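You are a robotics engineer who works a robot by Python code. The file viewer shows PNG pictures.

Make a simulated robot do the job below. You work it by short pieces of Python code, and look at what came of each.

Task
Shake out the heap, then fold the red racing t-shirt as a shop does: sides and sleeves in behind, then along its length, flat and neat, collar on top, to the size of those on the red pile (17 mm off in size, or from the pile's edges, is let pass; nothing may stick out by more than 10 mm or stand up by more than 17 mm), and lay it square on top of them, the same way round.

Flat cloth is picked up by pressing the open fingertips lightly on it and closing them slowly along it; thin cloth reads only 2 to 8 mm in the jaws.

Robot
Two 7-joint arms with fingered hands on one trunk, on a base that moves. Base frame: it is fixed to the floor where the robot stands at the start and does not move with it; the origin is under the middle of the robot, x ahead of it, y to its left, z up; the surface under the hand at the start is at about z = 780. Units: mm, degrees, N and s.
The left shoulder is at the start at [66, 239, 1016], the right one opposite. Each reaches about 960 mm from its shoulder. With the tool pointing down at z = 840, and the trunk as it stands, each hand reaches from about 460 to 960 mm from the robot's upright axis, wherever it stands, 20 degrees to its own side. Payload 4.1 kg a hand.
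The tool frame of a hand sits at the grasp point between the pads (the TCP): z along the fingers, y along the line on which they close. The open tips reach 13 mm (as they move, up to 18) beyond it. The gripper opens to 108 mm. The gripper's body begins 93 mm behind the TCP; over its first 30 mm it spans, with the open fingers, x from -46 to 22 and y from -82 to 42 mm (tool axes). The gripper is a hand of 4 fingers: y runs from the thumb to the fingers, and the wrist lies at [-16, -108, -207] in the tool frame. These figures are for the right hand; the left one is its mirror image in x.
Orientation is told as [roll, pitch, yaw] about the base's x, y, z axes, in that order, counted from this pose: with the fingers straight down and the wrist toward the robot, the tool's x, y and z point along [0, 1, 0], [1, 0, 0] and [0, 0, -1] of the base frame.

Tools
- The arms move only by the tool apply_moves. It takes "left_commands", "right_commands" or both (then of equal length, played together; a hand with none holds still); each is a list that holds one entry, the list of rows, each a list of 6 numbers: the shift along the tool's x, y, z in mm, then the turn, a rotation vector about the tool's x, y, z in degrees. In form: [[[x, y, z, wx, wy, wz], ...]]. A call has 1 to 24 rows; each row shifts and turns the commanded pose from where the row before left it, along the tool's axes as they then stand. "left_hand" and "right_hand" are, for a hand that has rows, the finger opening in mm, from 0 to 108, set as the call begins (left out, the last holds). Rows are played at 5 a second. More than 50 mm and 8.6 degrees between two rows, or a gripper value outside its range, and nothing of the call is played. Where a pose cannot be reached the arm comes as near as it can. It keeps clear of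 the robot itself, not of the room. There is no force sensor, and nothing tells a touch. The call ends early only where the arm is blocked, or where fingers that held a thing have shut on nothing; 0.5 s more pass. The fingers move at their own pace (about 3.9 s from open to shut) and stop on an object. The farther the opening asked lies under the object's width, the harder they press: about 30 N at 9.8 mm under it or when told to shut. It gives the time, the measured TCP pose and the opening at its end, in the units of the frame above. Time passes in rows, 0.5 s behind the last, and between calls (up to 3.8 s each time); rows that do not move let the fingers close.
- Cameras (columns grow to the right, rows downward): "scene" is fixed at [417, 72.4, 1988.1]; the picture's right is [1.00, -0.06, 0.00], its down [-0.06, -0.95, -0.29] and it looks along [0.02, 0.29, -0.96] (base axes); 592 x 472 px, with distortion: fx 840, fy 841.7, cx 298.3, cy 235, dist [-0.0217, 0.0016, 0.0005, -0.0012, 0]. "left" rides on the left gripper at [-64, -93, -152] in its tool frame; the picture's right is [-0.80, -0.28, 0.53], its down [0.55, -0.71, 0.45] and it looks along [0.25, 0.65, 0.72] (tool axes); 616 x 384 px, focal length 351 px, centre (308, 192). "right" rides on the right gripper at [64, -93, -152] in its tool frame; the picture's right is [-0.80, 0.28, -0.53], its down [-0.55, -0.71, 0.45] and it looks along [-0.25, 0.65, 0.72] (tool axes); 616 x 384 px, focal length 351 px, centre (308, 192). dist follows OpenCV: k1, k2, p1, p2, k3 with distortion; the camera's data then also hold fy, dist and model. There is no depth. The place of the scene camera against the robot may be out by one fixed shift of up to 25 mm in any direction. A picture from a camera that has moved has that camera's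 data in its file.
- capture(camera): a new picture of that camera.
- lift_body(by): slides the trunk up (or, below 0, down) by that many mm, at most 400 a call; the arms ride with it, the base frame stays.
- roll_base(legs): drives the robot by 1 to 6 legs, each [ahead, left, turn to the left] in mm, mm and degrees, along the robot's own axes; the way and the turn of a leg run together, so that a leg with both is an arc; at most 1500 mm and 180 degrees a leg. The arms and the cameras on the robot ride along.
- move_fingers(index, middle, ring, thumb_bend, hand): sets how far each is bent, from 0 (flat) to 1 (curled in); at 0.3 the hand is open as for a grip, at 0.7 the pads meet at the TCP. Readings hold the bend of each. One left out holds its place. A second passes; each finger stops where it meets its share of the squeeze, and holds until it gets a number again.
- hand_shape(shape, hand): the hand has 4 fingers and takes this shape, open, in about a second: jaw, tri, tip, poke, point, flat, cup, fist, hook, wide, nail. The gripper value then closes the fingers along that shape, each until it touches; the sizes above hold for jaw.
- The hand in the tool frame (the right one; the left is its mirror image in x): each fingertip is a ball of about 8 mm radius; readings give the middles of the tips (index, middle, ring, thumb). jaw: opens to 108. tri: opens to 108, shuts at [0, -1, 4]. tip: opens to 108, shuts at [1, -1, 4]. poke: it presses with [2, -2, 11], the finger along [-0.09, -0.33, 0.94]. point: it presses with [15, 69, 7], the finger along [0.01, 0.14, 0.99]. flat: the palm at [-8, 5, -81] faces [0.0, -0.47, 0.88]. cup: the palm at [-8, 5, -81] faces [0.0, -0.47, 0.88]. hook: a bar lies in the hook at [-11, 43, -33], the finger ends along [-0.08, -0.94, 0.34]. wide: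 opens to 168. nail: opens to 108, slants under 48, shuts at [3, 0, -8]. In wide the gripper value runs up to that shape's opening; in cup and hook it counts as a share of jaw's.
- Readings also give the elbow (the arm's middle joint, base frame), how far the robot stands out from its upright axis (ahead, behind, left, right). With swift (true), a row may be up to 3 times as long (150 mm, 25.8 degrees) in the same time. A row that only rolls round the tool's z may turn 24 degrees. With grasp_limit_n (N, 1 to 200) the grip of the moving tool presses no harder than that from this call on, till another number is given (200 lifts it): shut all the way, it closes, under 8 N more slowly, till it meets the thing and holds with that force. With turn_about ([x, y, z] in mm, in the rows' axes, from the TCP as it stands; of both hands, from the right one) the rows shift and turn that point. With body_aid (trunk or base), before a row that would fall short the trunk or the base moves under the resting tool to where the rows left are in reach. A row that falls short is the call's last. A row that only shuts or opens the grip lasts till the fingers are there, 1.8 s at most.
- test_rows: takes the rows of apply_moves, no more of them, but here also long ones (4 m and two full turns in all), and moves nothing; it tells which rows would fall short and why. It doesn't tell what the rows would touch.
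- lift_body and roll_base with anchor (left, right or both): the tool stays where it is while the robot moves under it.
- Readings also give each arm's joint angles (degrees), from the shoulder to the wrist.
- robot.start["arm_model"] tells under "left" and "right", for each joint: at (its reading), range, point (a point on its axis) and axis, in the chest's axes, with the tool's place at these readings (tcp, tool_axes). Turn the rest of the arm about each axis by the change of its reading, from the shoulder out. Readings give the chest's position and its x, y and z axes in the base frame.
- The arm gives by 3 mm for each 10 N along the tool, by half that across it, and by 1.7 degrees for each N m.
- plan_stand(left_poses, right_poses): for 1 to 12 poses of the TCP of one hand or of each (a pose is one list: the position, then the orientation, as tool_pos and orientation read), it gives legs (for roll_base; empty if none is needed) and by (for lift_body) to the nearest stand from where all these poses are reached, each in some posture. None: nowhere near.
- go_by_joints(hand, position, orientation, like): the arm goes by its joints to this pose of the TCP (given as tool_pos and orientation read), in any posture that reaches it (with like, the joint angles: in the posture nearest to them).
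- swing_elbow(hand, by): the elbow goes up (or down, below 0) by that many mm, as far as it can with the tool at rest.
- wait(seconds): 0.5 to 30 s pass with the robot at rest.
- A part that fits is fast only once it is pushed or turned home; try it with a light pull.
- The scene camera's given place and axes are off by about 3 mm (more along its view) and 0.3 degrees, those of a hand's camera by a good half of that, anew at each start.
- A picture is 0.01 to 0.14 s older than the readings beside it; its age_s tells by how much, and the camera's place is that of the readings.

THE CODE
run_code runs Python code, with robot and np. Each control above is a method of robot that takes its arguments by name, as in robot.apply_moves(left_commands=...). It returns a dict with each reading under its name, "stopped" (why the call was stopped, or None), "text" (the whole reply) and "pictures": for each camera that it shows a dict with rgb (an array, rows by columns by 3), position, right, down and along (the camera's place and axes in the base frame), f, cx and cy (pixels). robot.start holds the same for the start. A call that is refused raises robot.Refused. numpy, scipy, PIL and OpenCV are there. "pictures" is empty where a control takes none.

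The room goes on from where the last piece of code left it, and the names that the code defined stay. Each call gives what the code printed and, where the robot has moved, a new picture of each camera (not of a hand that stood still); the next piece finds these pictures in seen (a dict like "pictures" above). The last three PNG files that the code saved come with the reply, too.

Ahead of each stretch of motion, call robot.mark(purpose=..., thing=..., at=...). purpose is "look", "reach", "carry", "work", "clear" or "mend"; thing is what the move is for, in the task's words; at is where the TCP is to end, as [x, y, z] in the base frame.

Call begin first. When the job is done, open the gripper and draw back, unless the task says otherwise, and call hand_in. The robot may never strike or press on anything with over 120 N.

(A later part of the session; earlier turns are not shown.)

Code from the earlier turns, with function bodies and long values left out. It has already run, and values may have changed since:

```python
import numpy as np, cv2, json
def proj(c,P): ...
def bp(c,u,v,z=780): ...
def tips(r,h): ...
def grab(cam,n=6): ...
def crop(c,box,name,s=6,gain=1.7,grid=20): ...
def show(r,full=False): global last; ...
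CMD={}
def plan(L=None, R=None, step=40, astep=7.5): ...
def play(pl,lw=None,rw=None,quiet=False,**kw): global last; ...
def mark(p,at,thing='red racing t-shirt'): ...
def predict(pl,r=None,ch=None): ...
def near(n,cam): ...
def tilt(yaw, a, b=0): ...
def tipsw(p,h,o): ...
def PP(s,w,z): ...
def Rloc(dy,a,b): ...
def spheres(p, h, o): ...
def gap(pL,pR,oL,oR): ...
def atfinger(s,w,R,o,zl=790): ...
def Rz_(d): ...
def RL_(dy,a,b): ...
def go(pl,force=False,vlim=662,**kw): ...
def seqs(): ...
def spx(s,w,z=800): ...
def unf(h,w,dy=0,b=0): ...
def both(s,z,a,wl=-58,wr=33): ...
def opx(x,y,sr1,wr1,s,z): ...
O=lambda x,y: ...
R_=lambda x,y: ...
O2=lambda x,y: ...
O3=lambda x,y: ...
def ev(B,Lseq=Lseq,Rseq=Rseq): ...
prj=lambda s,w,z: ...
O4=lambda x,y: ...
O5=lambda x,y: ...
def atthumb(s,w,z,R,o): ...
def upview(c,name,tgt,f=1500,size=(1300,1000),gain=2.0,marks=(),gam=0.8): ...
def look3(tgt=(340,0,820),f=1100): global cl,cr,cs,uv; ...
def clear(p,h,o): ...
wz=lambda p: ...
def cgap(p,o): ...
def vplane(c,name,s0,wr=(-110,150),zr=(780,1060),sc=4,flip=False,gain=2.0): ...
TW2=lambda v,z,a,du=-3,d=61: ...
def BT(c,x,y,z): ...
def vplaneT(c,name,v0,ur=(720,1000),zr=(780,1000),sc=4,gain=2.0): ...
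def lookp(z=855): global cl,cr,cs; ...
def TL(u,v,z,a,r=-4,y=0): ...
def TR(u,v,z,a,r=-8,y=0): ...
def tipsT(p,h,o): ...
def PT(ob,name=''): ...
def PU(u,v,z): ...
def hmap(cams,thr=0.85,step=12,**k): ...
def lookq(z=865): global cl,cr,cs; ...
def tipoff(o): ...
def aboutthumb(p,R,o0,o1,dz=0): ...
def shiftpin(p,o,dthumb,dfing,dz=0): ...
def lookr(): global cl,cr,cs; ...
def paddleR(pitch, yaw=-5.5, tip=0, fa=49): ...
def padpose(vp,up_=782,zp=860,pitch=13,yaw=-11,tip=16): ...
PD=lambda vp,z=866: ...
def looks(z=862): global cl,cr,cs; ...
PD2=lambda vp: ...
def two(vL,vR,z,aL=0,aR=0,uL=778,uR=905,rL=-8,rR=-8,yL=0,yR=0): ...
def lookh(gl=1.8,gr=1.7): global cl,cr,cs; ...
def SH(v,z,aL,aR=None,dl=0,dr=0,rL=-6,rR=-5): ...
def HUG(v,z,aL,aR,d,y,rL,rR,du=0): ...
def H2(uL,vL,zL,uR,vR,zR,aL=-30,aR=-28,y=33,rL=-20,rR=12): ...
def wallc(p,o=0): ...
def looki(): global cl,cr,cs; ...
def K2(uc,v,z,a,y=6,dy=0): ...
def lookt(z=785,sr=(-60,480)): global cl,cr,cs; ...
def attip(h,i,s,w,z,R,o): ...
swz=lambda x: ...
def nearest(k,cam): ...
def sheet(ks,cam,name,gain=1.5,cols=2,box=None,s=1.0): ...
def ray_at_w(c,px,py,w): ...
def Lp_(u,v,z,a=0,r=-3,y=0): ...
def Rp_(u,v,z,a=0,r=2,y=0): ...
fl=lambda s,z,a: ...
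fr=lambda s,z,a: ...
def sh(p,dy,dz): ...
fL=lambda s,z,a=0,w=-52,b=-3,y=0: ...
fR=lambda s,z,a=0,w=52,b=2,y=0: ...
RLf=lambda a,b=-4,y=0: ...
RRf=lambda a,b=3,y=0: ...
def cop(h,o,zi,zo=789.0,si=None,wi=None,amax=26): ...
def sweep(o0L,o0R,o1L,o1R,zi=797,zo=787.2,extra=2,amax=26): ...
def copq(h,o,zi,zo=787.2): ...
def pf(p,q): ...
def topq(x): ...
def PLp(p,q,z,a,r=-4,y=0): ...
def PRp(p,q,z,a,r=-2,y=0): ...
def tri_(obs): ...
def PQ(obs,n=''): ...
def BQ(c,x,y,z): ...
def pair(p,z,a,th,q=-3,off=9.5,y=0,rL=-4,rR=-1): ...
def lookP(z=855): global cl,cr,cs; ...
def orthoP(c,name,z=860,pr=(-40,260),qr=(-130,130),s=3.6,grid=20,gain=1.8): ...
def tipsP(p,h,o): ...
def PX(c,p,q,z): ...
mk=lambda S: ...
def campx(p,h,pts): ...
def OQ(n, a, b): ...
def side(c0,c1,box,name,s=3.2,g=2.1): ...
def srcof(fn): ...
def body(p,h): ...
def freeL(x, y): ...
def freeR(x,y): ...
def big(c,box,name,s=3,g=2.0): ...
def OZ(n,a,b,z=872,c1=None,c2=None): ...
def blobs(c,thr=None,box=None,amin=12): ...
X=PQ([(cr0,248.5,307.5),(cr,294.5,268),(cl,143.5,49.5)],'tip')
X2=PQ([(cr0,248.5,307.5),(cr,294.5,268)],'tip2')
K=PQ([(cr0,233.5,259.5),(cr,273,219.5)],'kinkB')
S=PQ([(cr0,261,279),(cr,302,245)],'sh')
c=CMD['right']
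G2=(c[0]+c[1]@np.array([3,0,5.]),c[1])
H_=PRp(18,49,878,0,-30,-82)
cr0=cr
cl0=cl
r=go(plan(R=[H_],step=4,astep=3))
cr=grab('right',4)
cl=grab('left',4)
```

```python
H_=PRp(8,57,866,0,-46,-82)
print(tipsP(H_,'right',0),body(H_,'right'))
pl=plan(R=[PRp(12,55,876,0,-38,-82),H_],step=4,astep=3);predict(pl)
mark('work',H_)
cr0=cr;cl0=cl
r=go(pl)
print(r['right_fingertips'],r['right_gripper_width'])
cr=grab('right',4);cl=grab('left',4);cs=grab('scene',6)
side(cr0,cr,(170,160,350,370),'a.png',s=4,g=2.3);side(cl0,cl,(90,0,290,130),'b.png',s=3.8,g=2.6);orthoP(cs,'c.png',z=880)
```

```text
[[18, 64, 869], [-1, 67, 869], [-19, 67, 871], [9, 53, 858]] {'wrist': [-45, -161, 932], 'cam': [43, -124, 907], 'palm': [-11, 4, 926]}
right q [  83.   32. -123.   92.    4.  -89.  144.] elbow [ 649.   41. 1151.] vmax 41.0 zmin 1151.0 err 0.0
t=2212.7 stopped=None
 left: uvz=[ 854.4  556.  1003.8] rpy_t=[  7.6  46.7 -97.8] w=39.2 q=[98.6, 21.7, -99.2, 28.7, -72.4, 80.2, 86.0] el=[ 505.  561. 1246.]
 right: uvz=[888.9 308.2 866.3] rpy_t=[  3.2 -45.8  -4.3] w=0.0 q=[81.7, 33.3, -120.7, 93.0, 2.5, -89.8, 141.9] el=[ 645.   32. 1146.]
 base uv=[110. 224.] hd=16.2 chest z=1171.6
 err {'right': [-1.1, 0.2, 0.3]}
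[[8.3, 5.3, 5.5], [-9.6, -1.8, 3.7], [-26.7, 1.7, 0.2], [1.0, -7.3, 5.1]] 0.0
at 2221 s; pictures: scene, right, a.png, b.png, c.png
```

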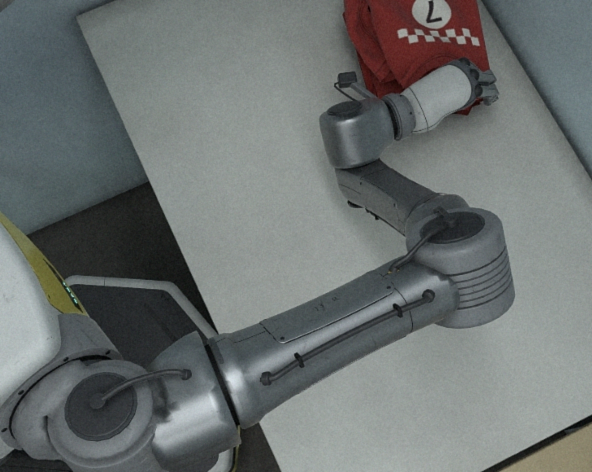

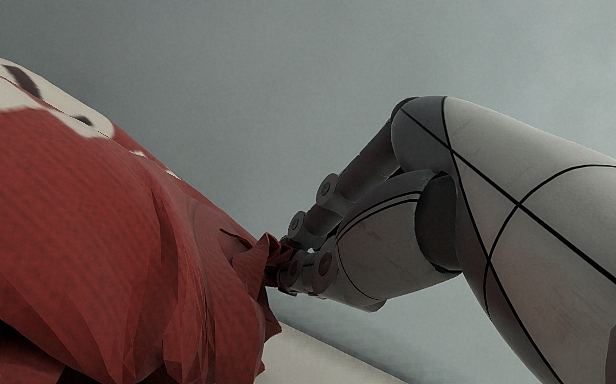

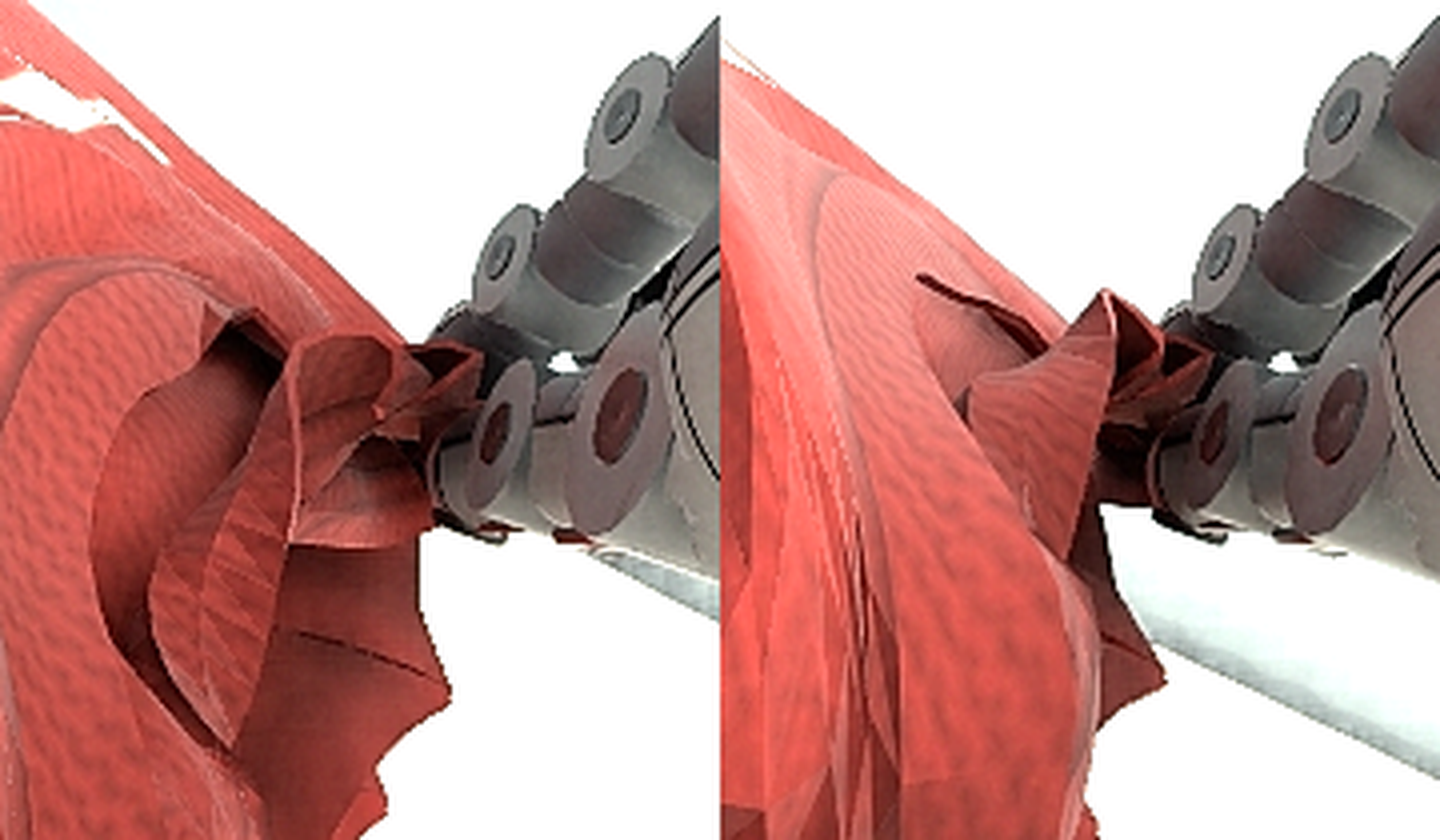

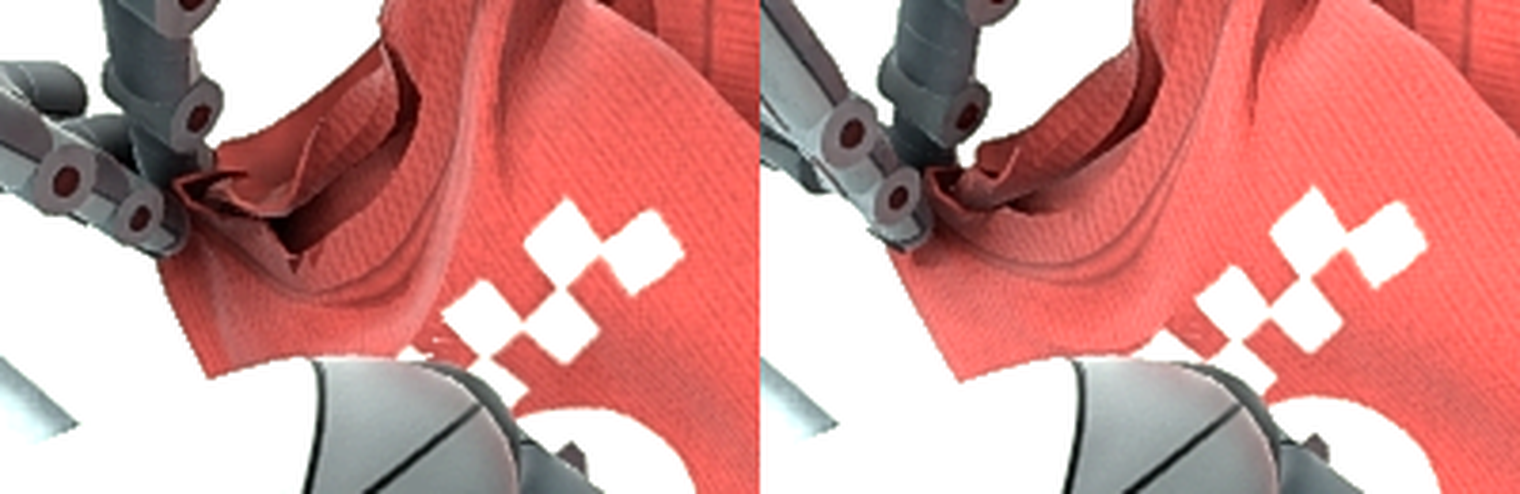

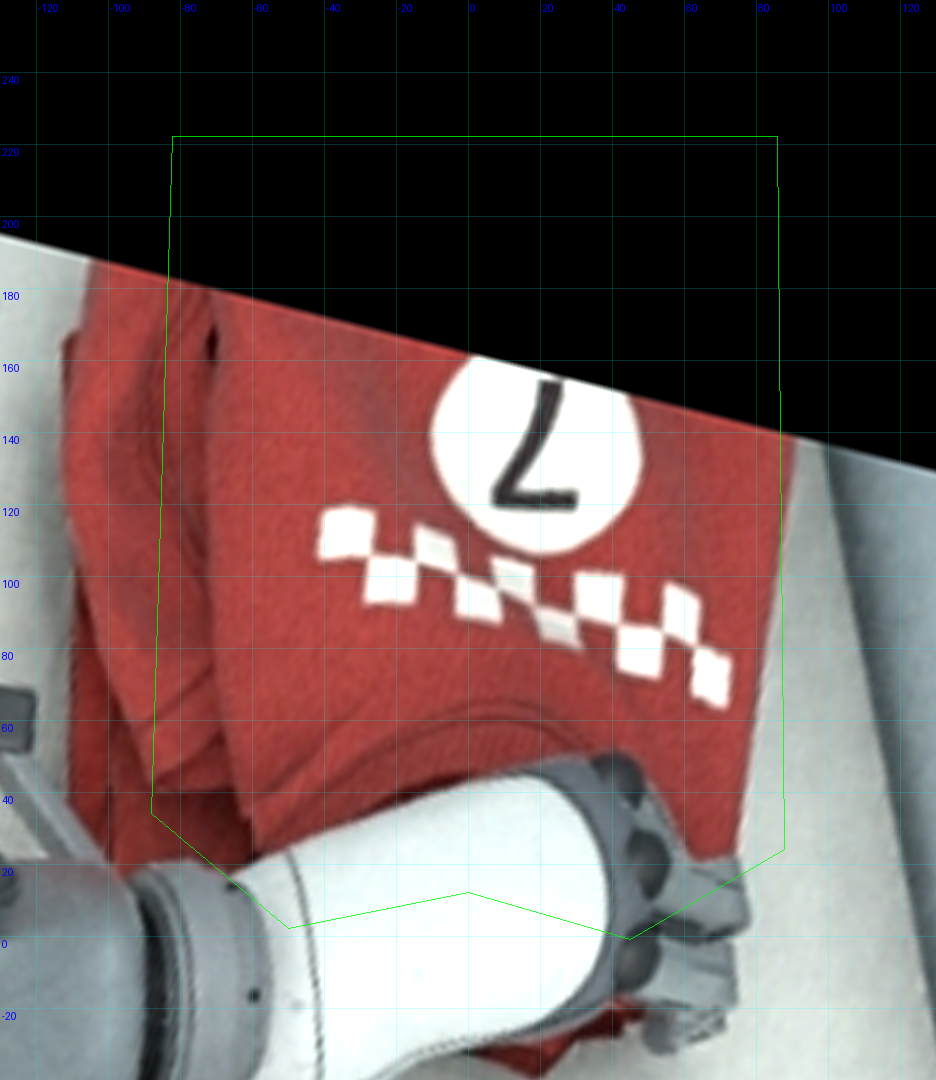

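```python
c=CMD['right'];sh=lambda d:(c[0]+c[1]@np.array(d,float),c[1])
mark('clear',PRp(-30,60,950,0,-20,-82))
r=play({'right':[sh([0,2.5*i,0]) for i in range(1,5)]+[sh([0,10,0])]*2},rw=22,quiet=True)
print(topq(CMD['right'][0]),r['right_gripper_width'],[topq(x) for x in tips(r,'right')])
cl0=grab('left',3)
p0=topq(CMD['right'][0])
V_=PRp(-20,45,960,0,-12,-70)
print(campx(V_,'right',[(0,50,860),(20,-40,852),(20,85,860),(72,67,879),(190,100,865)]))
pl=plan(R=[PRp(-22,p0[1],p0[2]+3,0,-46,-82),PRp(-32,p0[1]-3,905,0,-35,-80),V_],step=[7,15,25],astep=6);predict(pl)
r=go(pl)
cr=grab('right',4);cl=grab('left',4);cs=grab('scene',6)
big(cr,(0,100,340,384),'a.png',s=3.6);side(cl0,cl,(70,0,290,130),'b.png',s=3.4,g=2.6);orthoP(cs,'c.png',z=872)
```

```text
[8.8, 63.9, 873.2] 22.0 [[19.6, 79.0, 885.0], [-0.1, 81.0, 884.2], [-16.7, 81.0, 886.4], [6.2, 52.0, 856.7]]
[(201, 303), (48, 393), (214, 255), (161, 202), (88, 89)]
right q [ 100.   50. -116.  106.   39.  -57.  111.] elbow [ 632.  -41. 1293.] vmax 26.0 zmin 1148.0 err 0.0
t=2225.8 stopped=None
 left: uvz=[ 854.5  555.4 1003.8] rpy_t=[  7.6  46.7 -97.8] w=39.2 q=[98.7, 21.7, -99.2, 28.6, -72.3, 80.3, 86.0] el=[ 505.  561. 1245.]
 right: uvz=[872.4 281.5 960.6] rpy_t=[ -2.2 -11.8   9.2] w=21.6 q=[100.9, 50.8, -116.2, 107.4, 39.0, -57.4, 111.5] el=[ 626.  -42. 1299.]
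 base uv=[110. 224.] hd=16.2 chest z=1170.3
 err {'right': [-0.5, -1.3, 0.6]}
at 2226 s; pictures: scene, right, a.png, b.png, c.png
```

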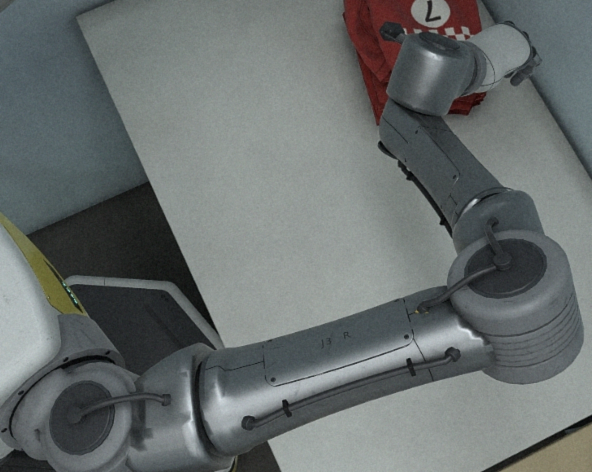

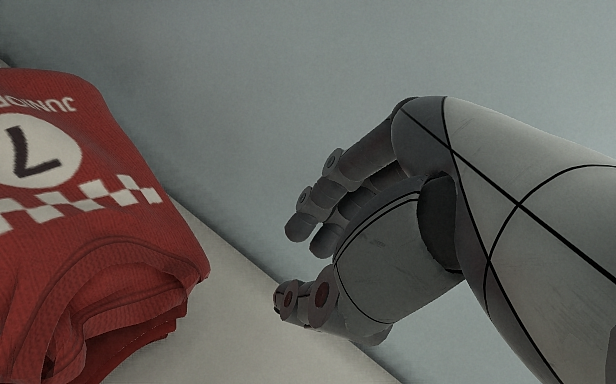

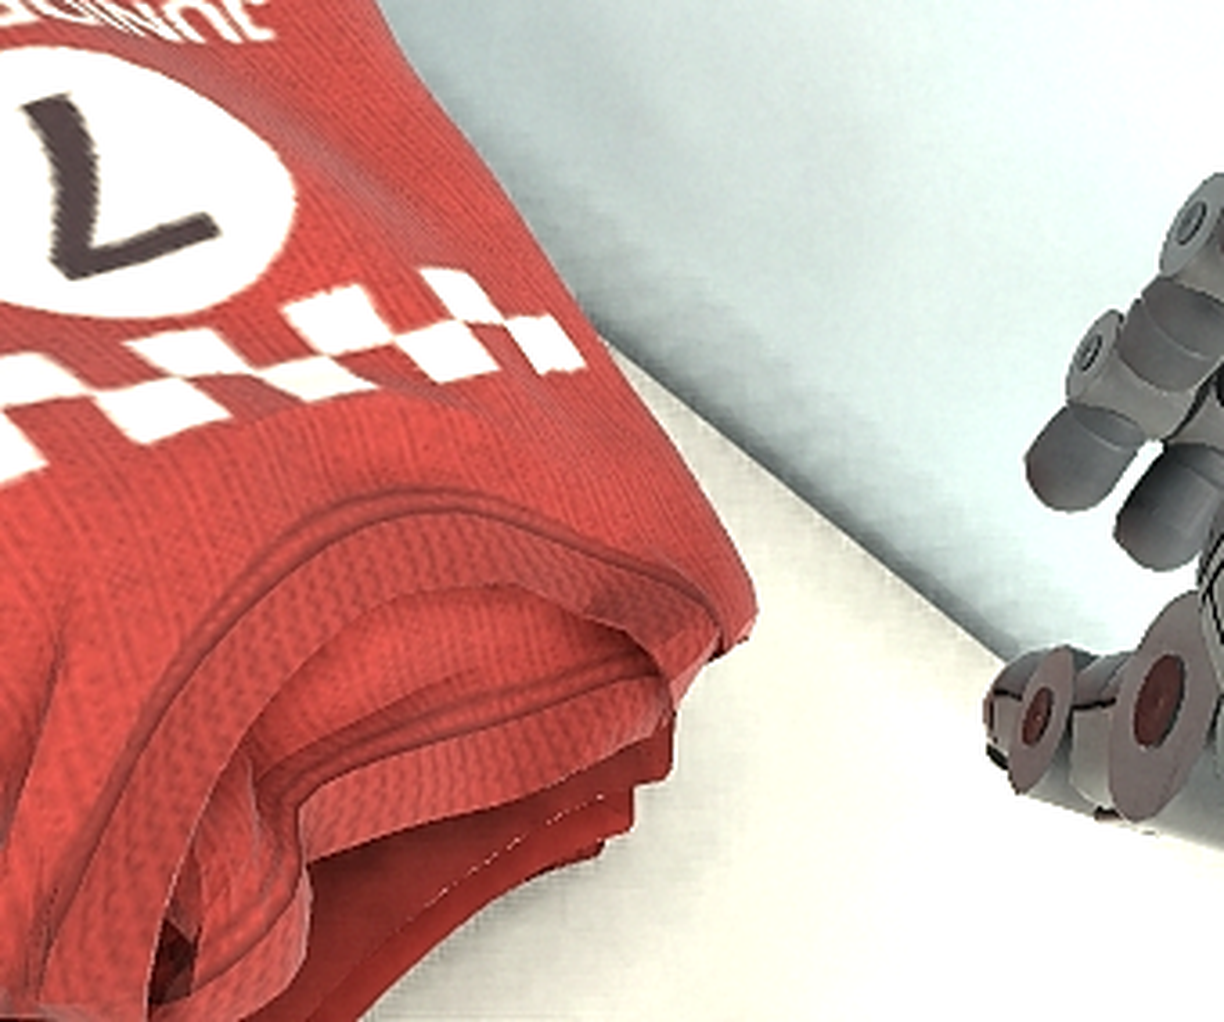

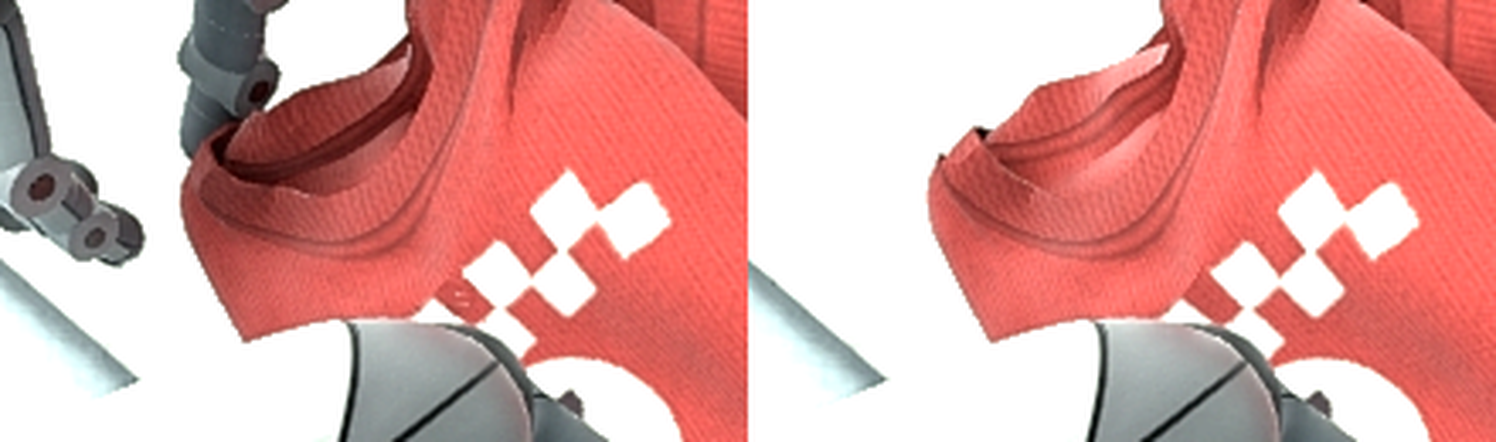

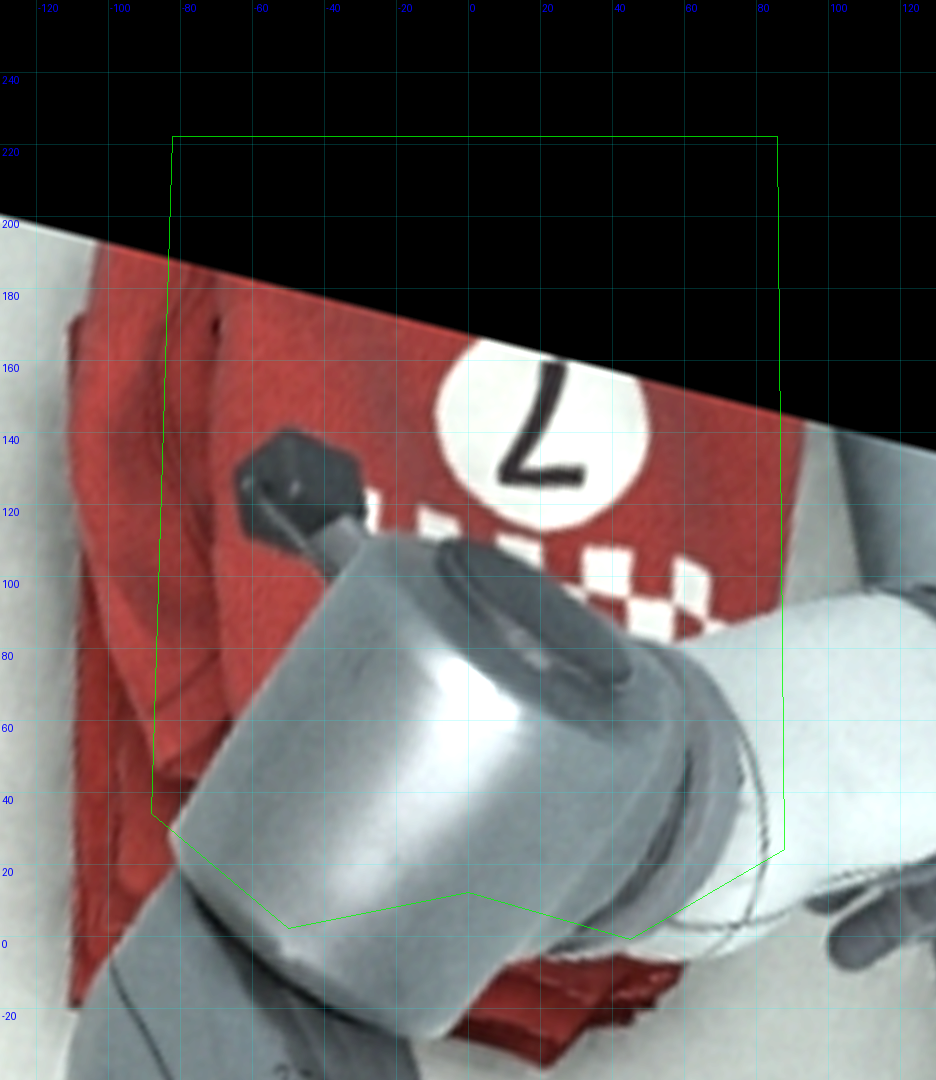

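```python
PQ([(cr,187,299),(cl,70+(978-748)/3.4,130/3.4)],'fartip');PQ([(cr,209,271),(cl,70+(932-748)/3.4,170/3.4)],'farsh')
PQ([(cr,43,211),(cl,70+(1247-748)/3.4,272/3.4)],'sq4?')
print(blobs(cr,box=(0,160,200,240),amin=8))
orthoP(cr,'a.png',z=872);orthoP(cl,'b.png',z=872,gain=2.4);crop(cr,(0,40,240,280),'c.png',s=4,gain=1.8,grid=10)
```

```text
fartip [6.5, 48.1, 852.7] [[-0.5, 0.3], [-0.3, 0.2]]
farsh [11.4, 62.4, 868.1] [[-4.4, 2.5], [-3.7, 1.1]]
sq4? [96.6, 1.6, 880.7] [[-2.7, 1.2], [-1.3, 0.8]]
[(np.float64(125.3), np.float64(191.3), 417), (np.float64(91.0), np.float64(194.9), 524), (np.float64(150.8), np.float64(195.0), 172), (np.float64(47.1), np.float64(206.7), 616), (np.float64(9.3), np.float64(205.0), 206), (np.float64(4.2), np.float64(225.3), 97)]
at 2226 s; pictures: a.png, b.png, c.png
```

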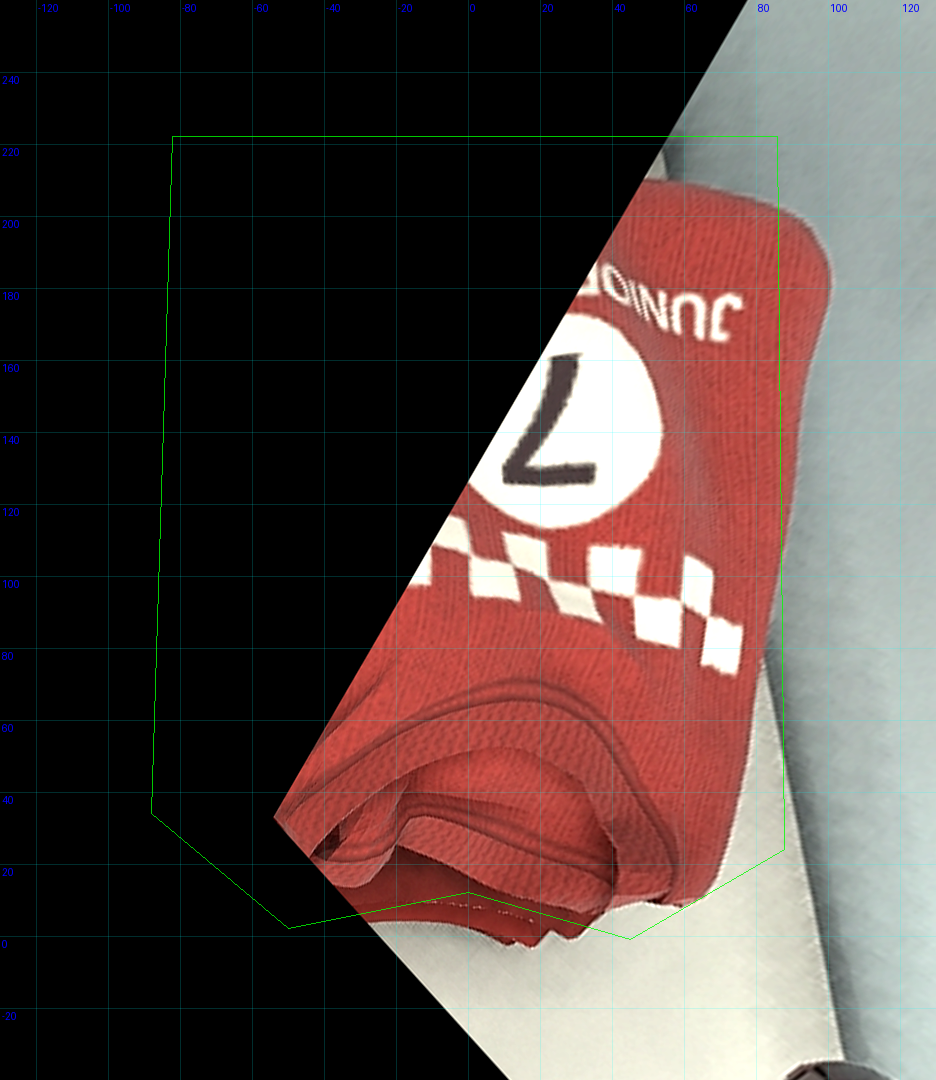

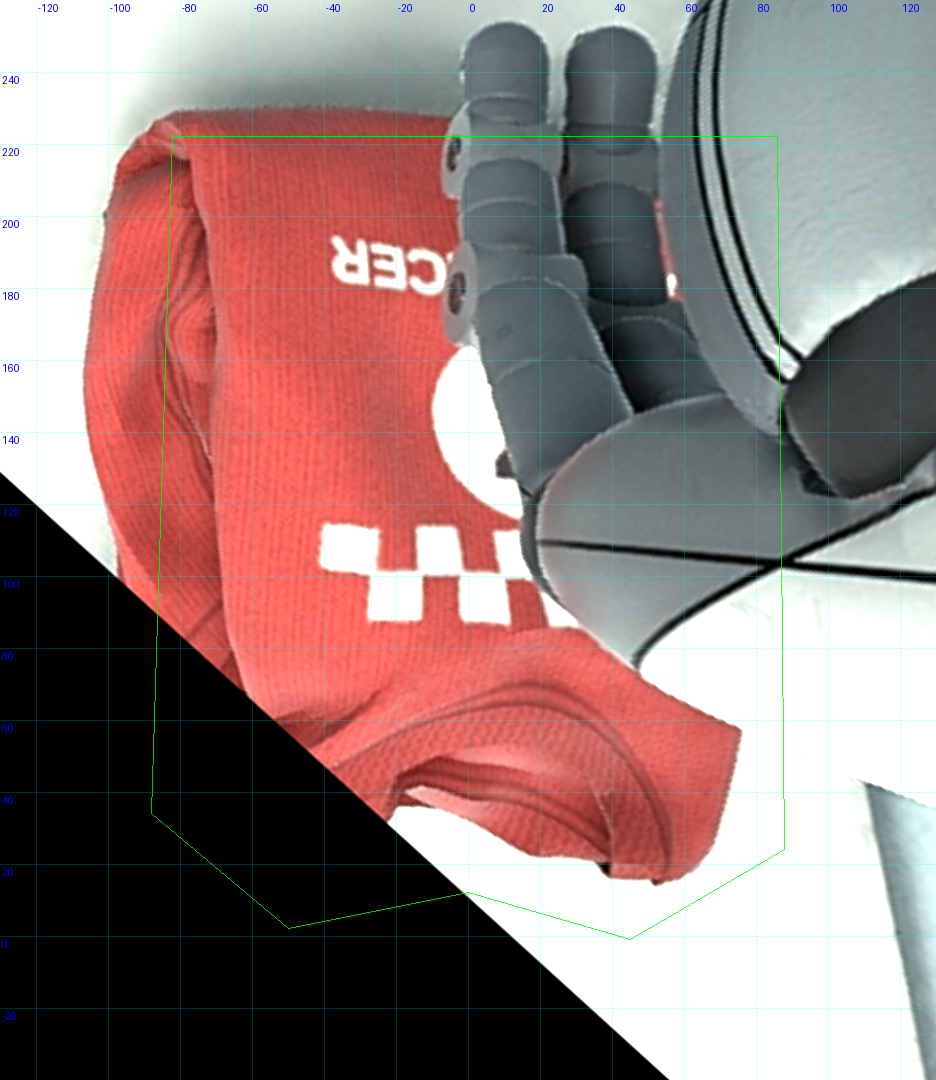

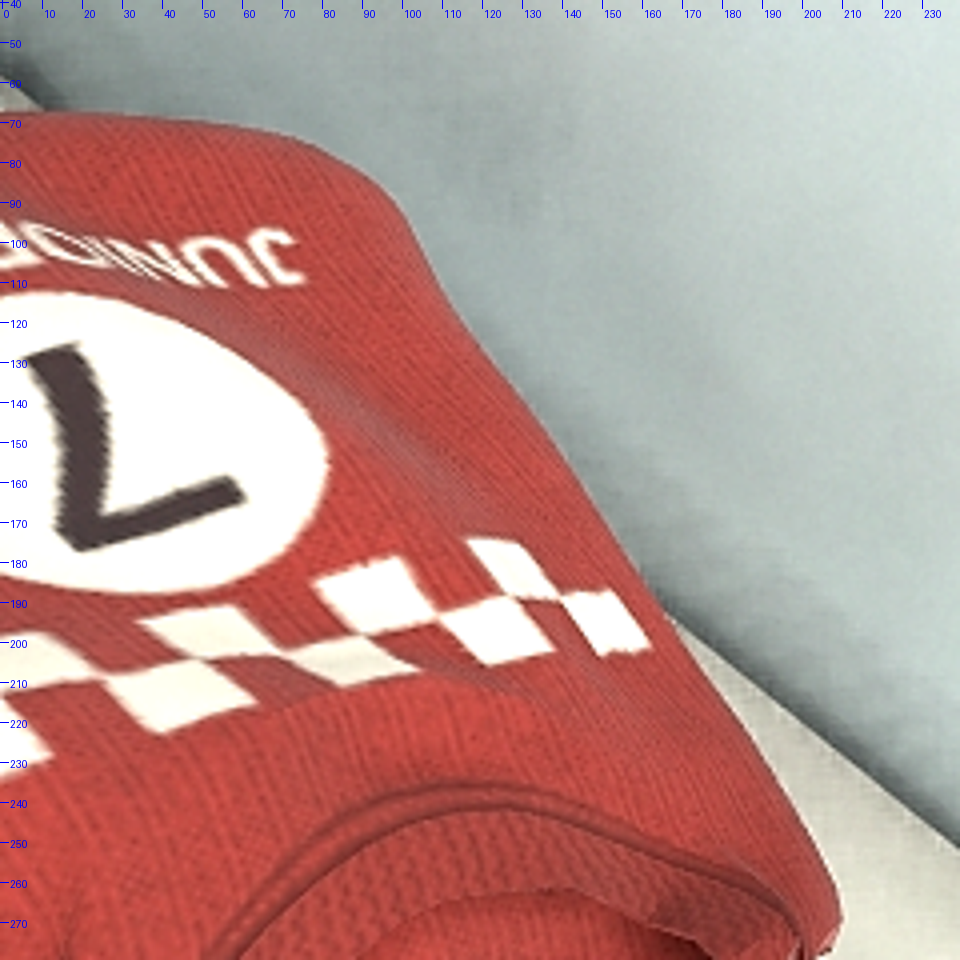

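```python
P1=PRp(130,-230,905,0,-8,-88)
pl=plan(R=[PRp(-10,-60,965,0,-10,-76),PRp(50,-190,950,0,-8,-84),P1],step=35,astep=6);predict(pl)
print(min(gap(CMD['left'],p,40,30)[0] for p in pl['right']),body(P1,'right'))
mark('reach',P1)
r=go(pl,rw=80)
r=robot.hand_shape(shape='flat',hand='right');show(r)
print(r['right_fingertips'],[topq(x) for x in tips(r,'right')])
cr=grab('right',4);cl=grab('left',4);cs=grab('scene',6)
big(cr,(0,0,616,384),'a.png',s=2.2);big(cl,(200,0,616,260),'b.png',s=3.2,g=2.3)
```

```text
right q [ 103.   14. -105.  108.   62.  -91.  146.] elbow [ 602.  200. 1255.] vmax 200.0 zmin 1255.0 err 0.0
107 {'wrist': [105, -365, 1095], 'cam': [187, -345, 1044], 'palm': [120, -236, 986]}
t=2229.3 stopped=None
 left: uvz=[ 854.2  556.5 1003.8] rpy_t=[  7.6  46.6 -97.8] w=39.2 q=[98.6, 21.7, -99.2, 28.6, -72.3, 80.2, 85.9] el=[ 505.  561. 1245.]
 right: uvz=[631.9 482.2 905.7] rpy_t=[ 1.1 -7.9 -9.1] w=79.9 q=[103.6, 14.0, -104.7, 109.0, 62.0, -90.8, 146.8] el=[ 599.  199. 1260.]
 base uv=[110. 224.] hd=16.2 chest z=1171.0
 err {'right': [0.3, -0.3, 0.7]}
t=2230.2 stopped=None
 left: uvz=[ 854.2  556.6 1003.8] rpy_t=[  7.7  46.6 -97.8] w=39.2 q=[98.6, 21.7, -99.2, 28.6, -72.3, 80.3, 85.9] el=[ 505.  561. 1245.]
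 right: uvz=[631.4 482.7 905.8] rpy_t=[ 1.1 -7.9 -9.1] w=103.7 q=[103.6, 14.0, -104.7, 109.0, 62.0, -90.8, 146.8] el=[ 598.  199. 1260.]
 base uv=[110. 224.] hd=16.2 chest z=1171.0
[[12.0, 98.8, -21.4], [-10.8, 109.2, -15.7], [-34.5, 102.9, -23.0], [13.7, 48.8, -23.7]] [[144.9, -135.7, 940.8], [122.6, -123.8, 936.2], [98.6, -130.2, 942.1], [144.9, -185.6, 936.2]]
at 2230 s; pictures: scene, right, a.png, b.png
```

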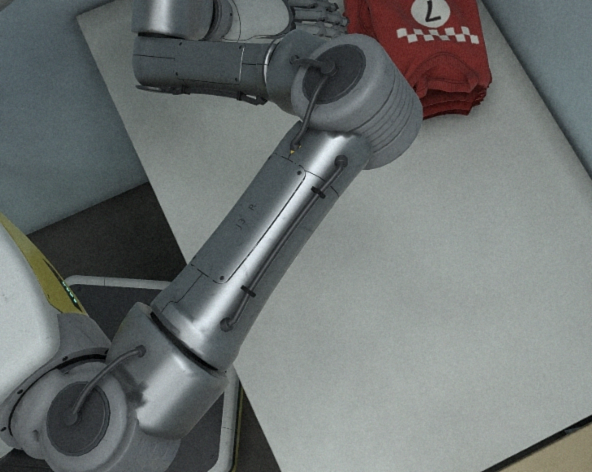

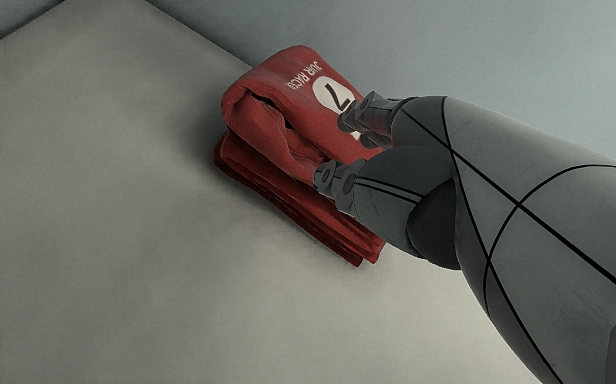

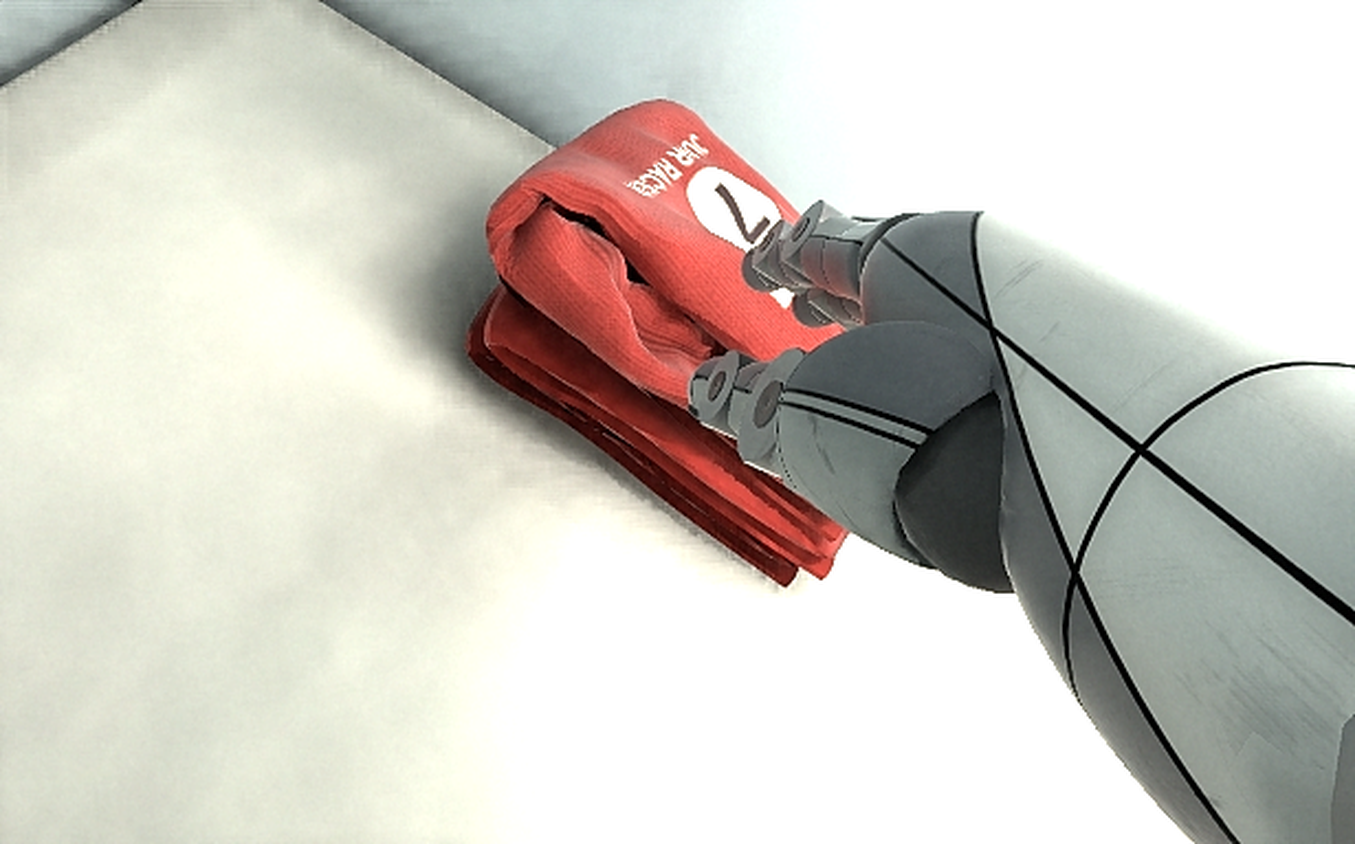

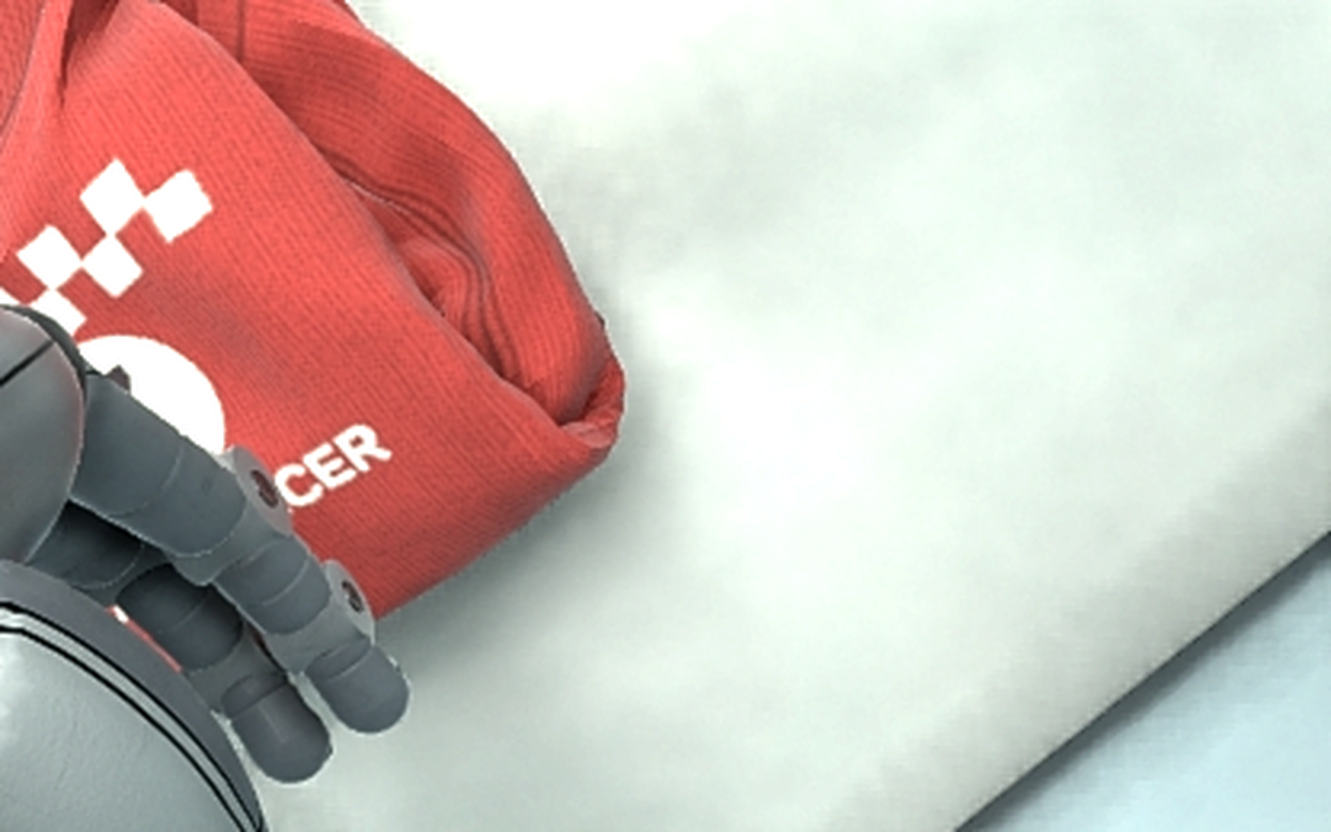

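```python
print(r['text'])
crop(cr,(205,35,395,215),'a.png',s=6,gain=2.0,grid=10);crop(cl,(270,0,410,160),'b.png',s=7,gain=2.3,grid=10)
```

```text
clock: 2230.2
left_tool_pos: [583.5, 836.1, 1003.8]
left_orientation: [7.7, 46.6, -75.8]
left_gripper_width: 39.2
left_shape: jaw
left_bend: [0.55, 0.55, 0.55, 0.55]
left_fingertips: [[-8.1, 27.7, 4.9], [9.3, 28.1, 4.6], [28.2, 28.6, -0.5], [1.8, -27.6, 2.8]]
left_joint angles: [98.6, 21.7, -99.2, 28.6, -72.3, 80.3, 85.9]
left_elbow: [258.0, 709.0, 1245.0]
right_tool_pos: [404.6, 684.1, 905.8]
right_orientation: [1.1, -7.9, 12.9]
right_gripper_width: 103.7
right_shape: flat
right_bend: [0.05, 0.04, 0.02, 0.3]
right_fingertips: [[12.0, 98.8, -21.4], [-10.8, 109.2, -15.7], [-34.5, 102.9, -23.0], [13.7, 48.8, -23.7]]
right_joint angles: [103.6, 14.0, -104.7, 109.0, 62.0, -90.8, 146.8]
right_elbow: [480.0, 409.0, 1260.0]
trunk travel left (down, up): [-678.0, 262.0]
robot x, y, heading: [18.5, 249.1, 38.2]
stands out: [830.0, 290.0, 310.0, 310.0]
chest position: [23.0, 252.7, 1171.0]
chest axes: [[0.7879, 0.6158, -0.0052], [-0.6158, 0.7879, -0.0006], [0.0037, 0.0037, 1.0]]
at 2230 s; pictures: a.png, b.png
```

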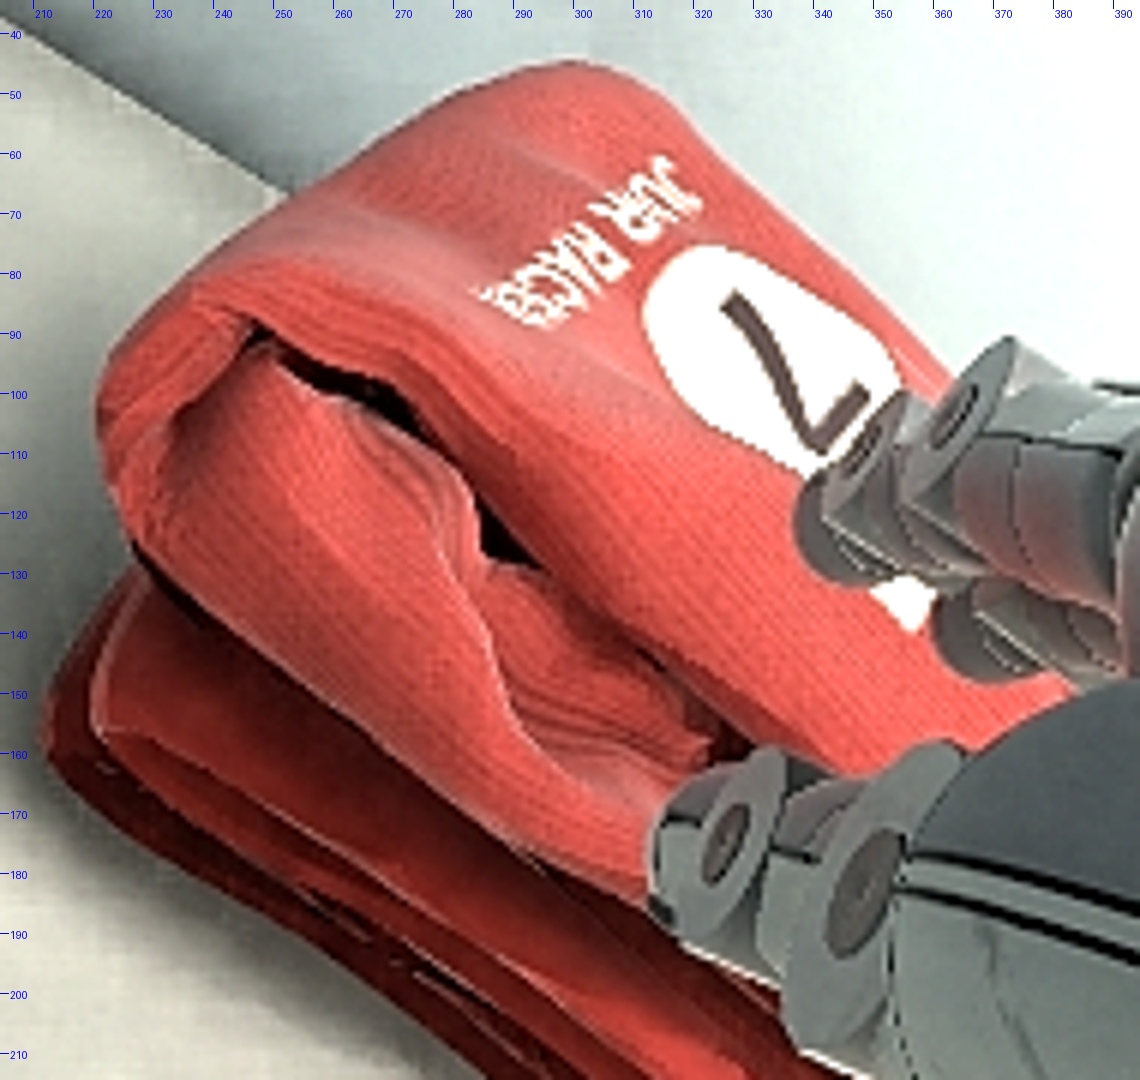

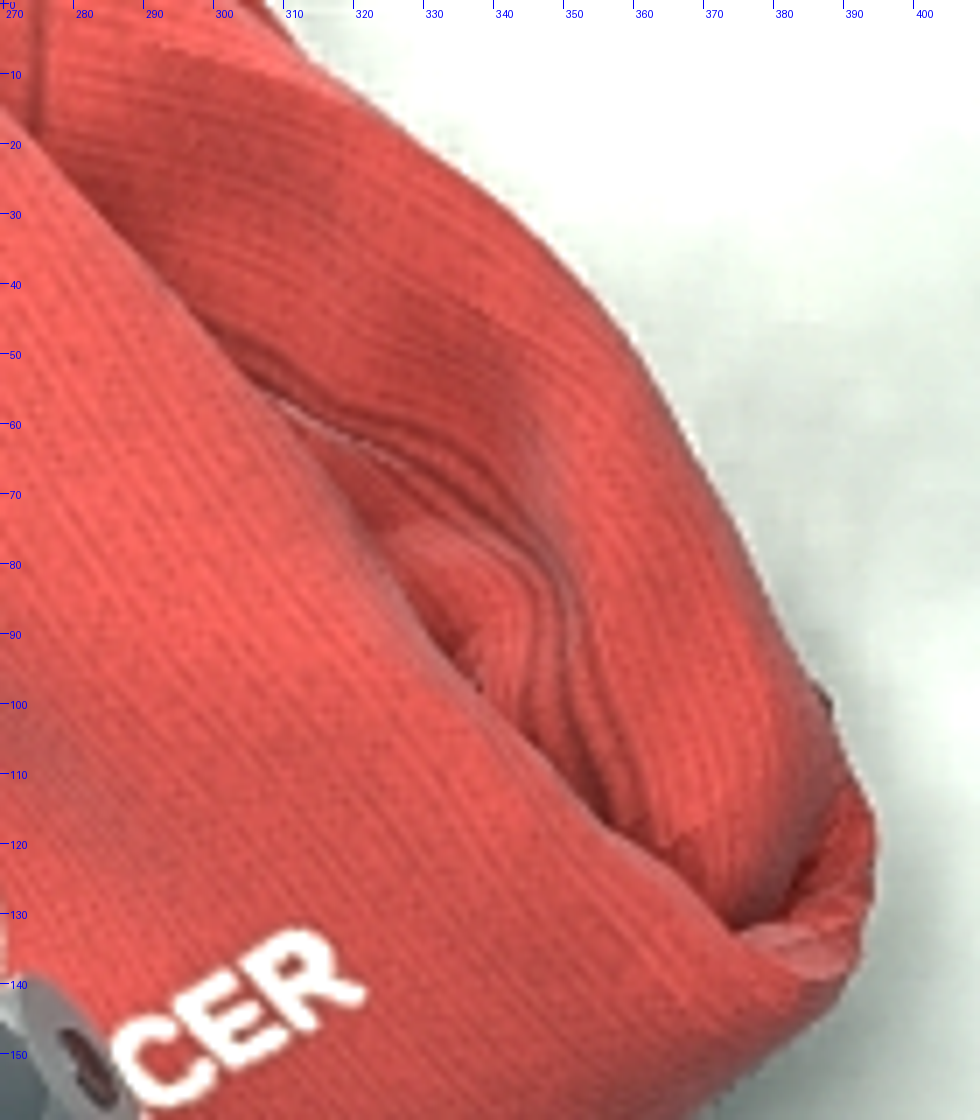

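```python
PQ([(cr,248,92),(cl,374,131)],'crease top');PQ([(cr,238,83),(cl,385,137)],'top corner');PQ([(cr,229,124),(cl,391,113)],'low corner');PQ([(cr,322,159),(cl,304,54)],'seam end');PQ([(cr,285,130),(cl,337,93)],'notch')
# profile: for left-cam pixels along curves, heights at which they land on the matching curve in the right cam
def ray(cA,xy,cB,zs=range(840,900,10)): return [(z,)+tuple(int(round(v)) for v in proj(cB,bp(cA,*xy,z)[None])[0]) for z in zs]
for n,xy in dict(edgeA=(300,49),edgeB=(325,83),edgeC=(352,114),seamA=(330,65),seamB=(350,85),ridge=(352,60),ridge2=(375,100),out=(358,47)).items(): print(n,BQ(cl,*xy,865),ray(cl,xy,cr))
PQ([(cr,341,110),(cl,237,117)],'7corner');PQ([(cr,285,83),(cl,320,142)],'R')
```

```text
crease top [213.7, -78.4, 874.4] [[-0.3, -0.2], [-0.2, -0.3]]
top corner [223.3, -82.8, 878.5] [[0.3, 0.3], [0.3, 0.3]]
low corner [211.4, -96.4, 848.1] [[-0.1, -0.1], [-0.1, -0.1]]
seam end [124.5, -68.8, 857.2] [[-1.3, -0.7], [-1.0, -1.5]]
notch [169.0, -71.5, 860.8] [[-0.7, -0.4], [-0.5, -0.7]]
Traceback (most recent call last):
  File "code794", line 4, in <module>
    for n,xy in dict(edgeA=(300,49),edgeB=(325,83),edgeC=(352,114),seamA=(330,65),seamB=(350,85),ridge=(352,60),ridge2=(375,100),out=(358,47)).items(): print(n,BQ(cl,*xy,865),ray(cl,xy,cr))
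                                                                                                                                                                ~~^^^^^^^^^^^^
  File "code721", line 8, in BQ
    def BQ(c,x,y,z): return topq(bp(c,x,y,z))[:2]
                                 ~~^^^^^^^^^
  File "code2", line 23, in bp
    d=ray(c,u,v);p=campos(c);return p+d*(z-p[2])/d[2]
  File "code794", line 3, in ray
    def ray(cA,xy,cB,zs=range(840,900,10)): return [(z,)+tuple(int(round(v)) for v in proj(cB,bp(cA,*xy,z)[None])[0]) for z in zs]
                                                                                              ~~^^^^^^^^^^
TypeError: Value after * must be an iterable, not int
at 2230 s; pictures: none, as the robot has not moved
```

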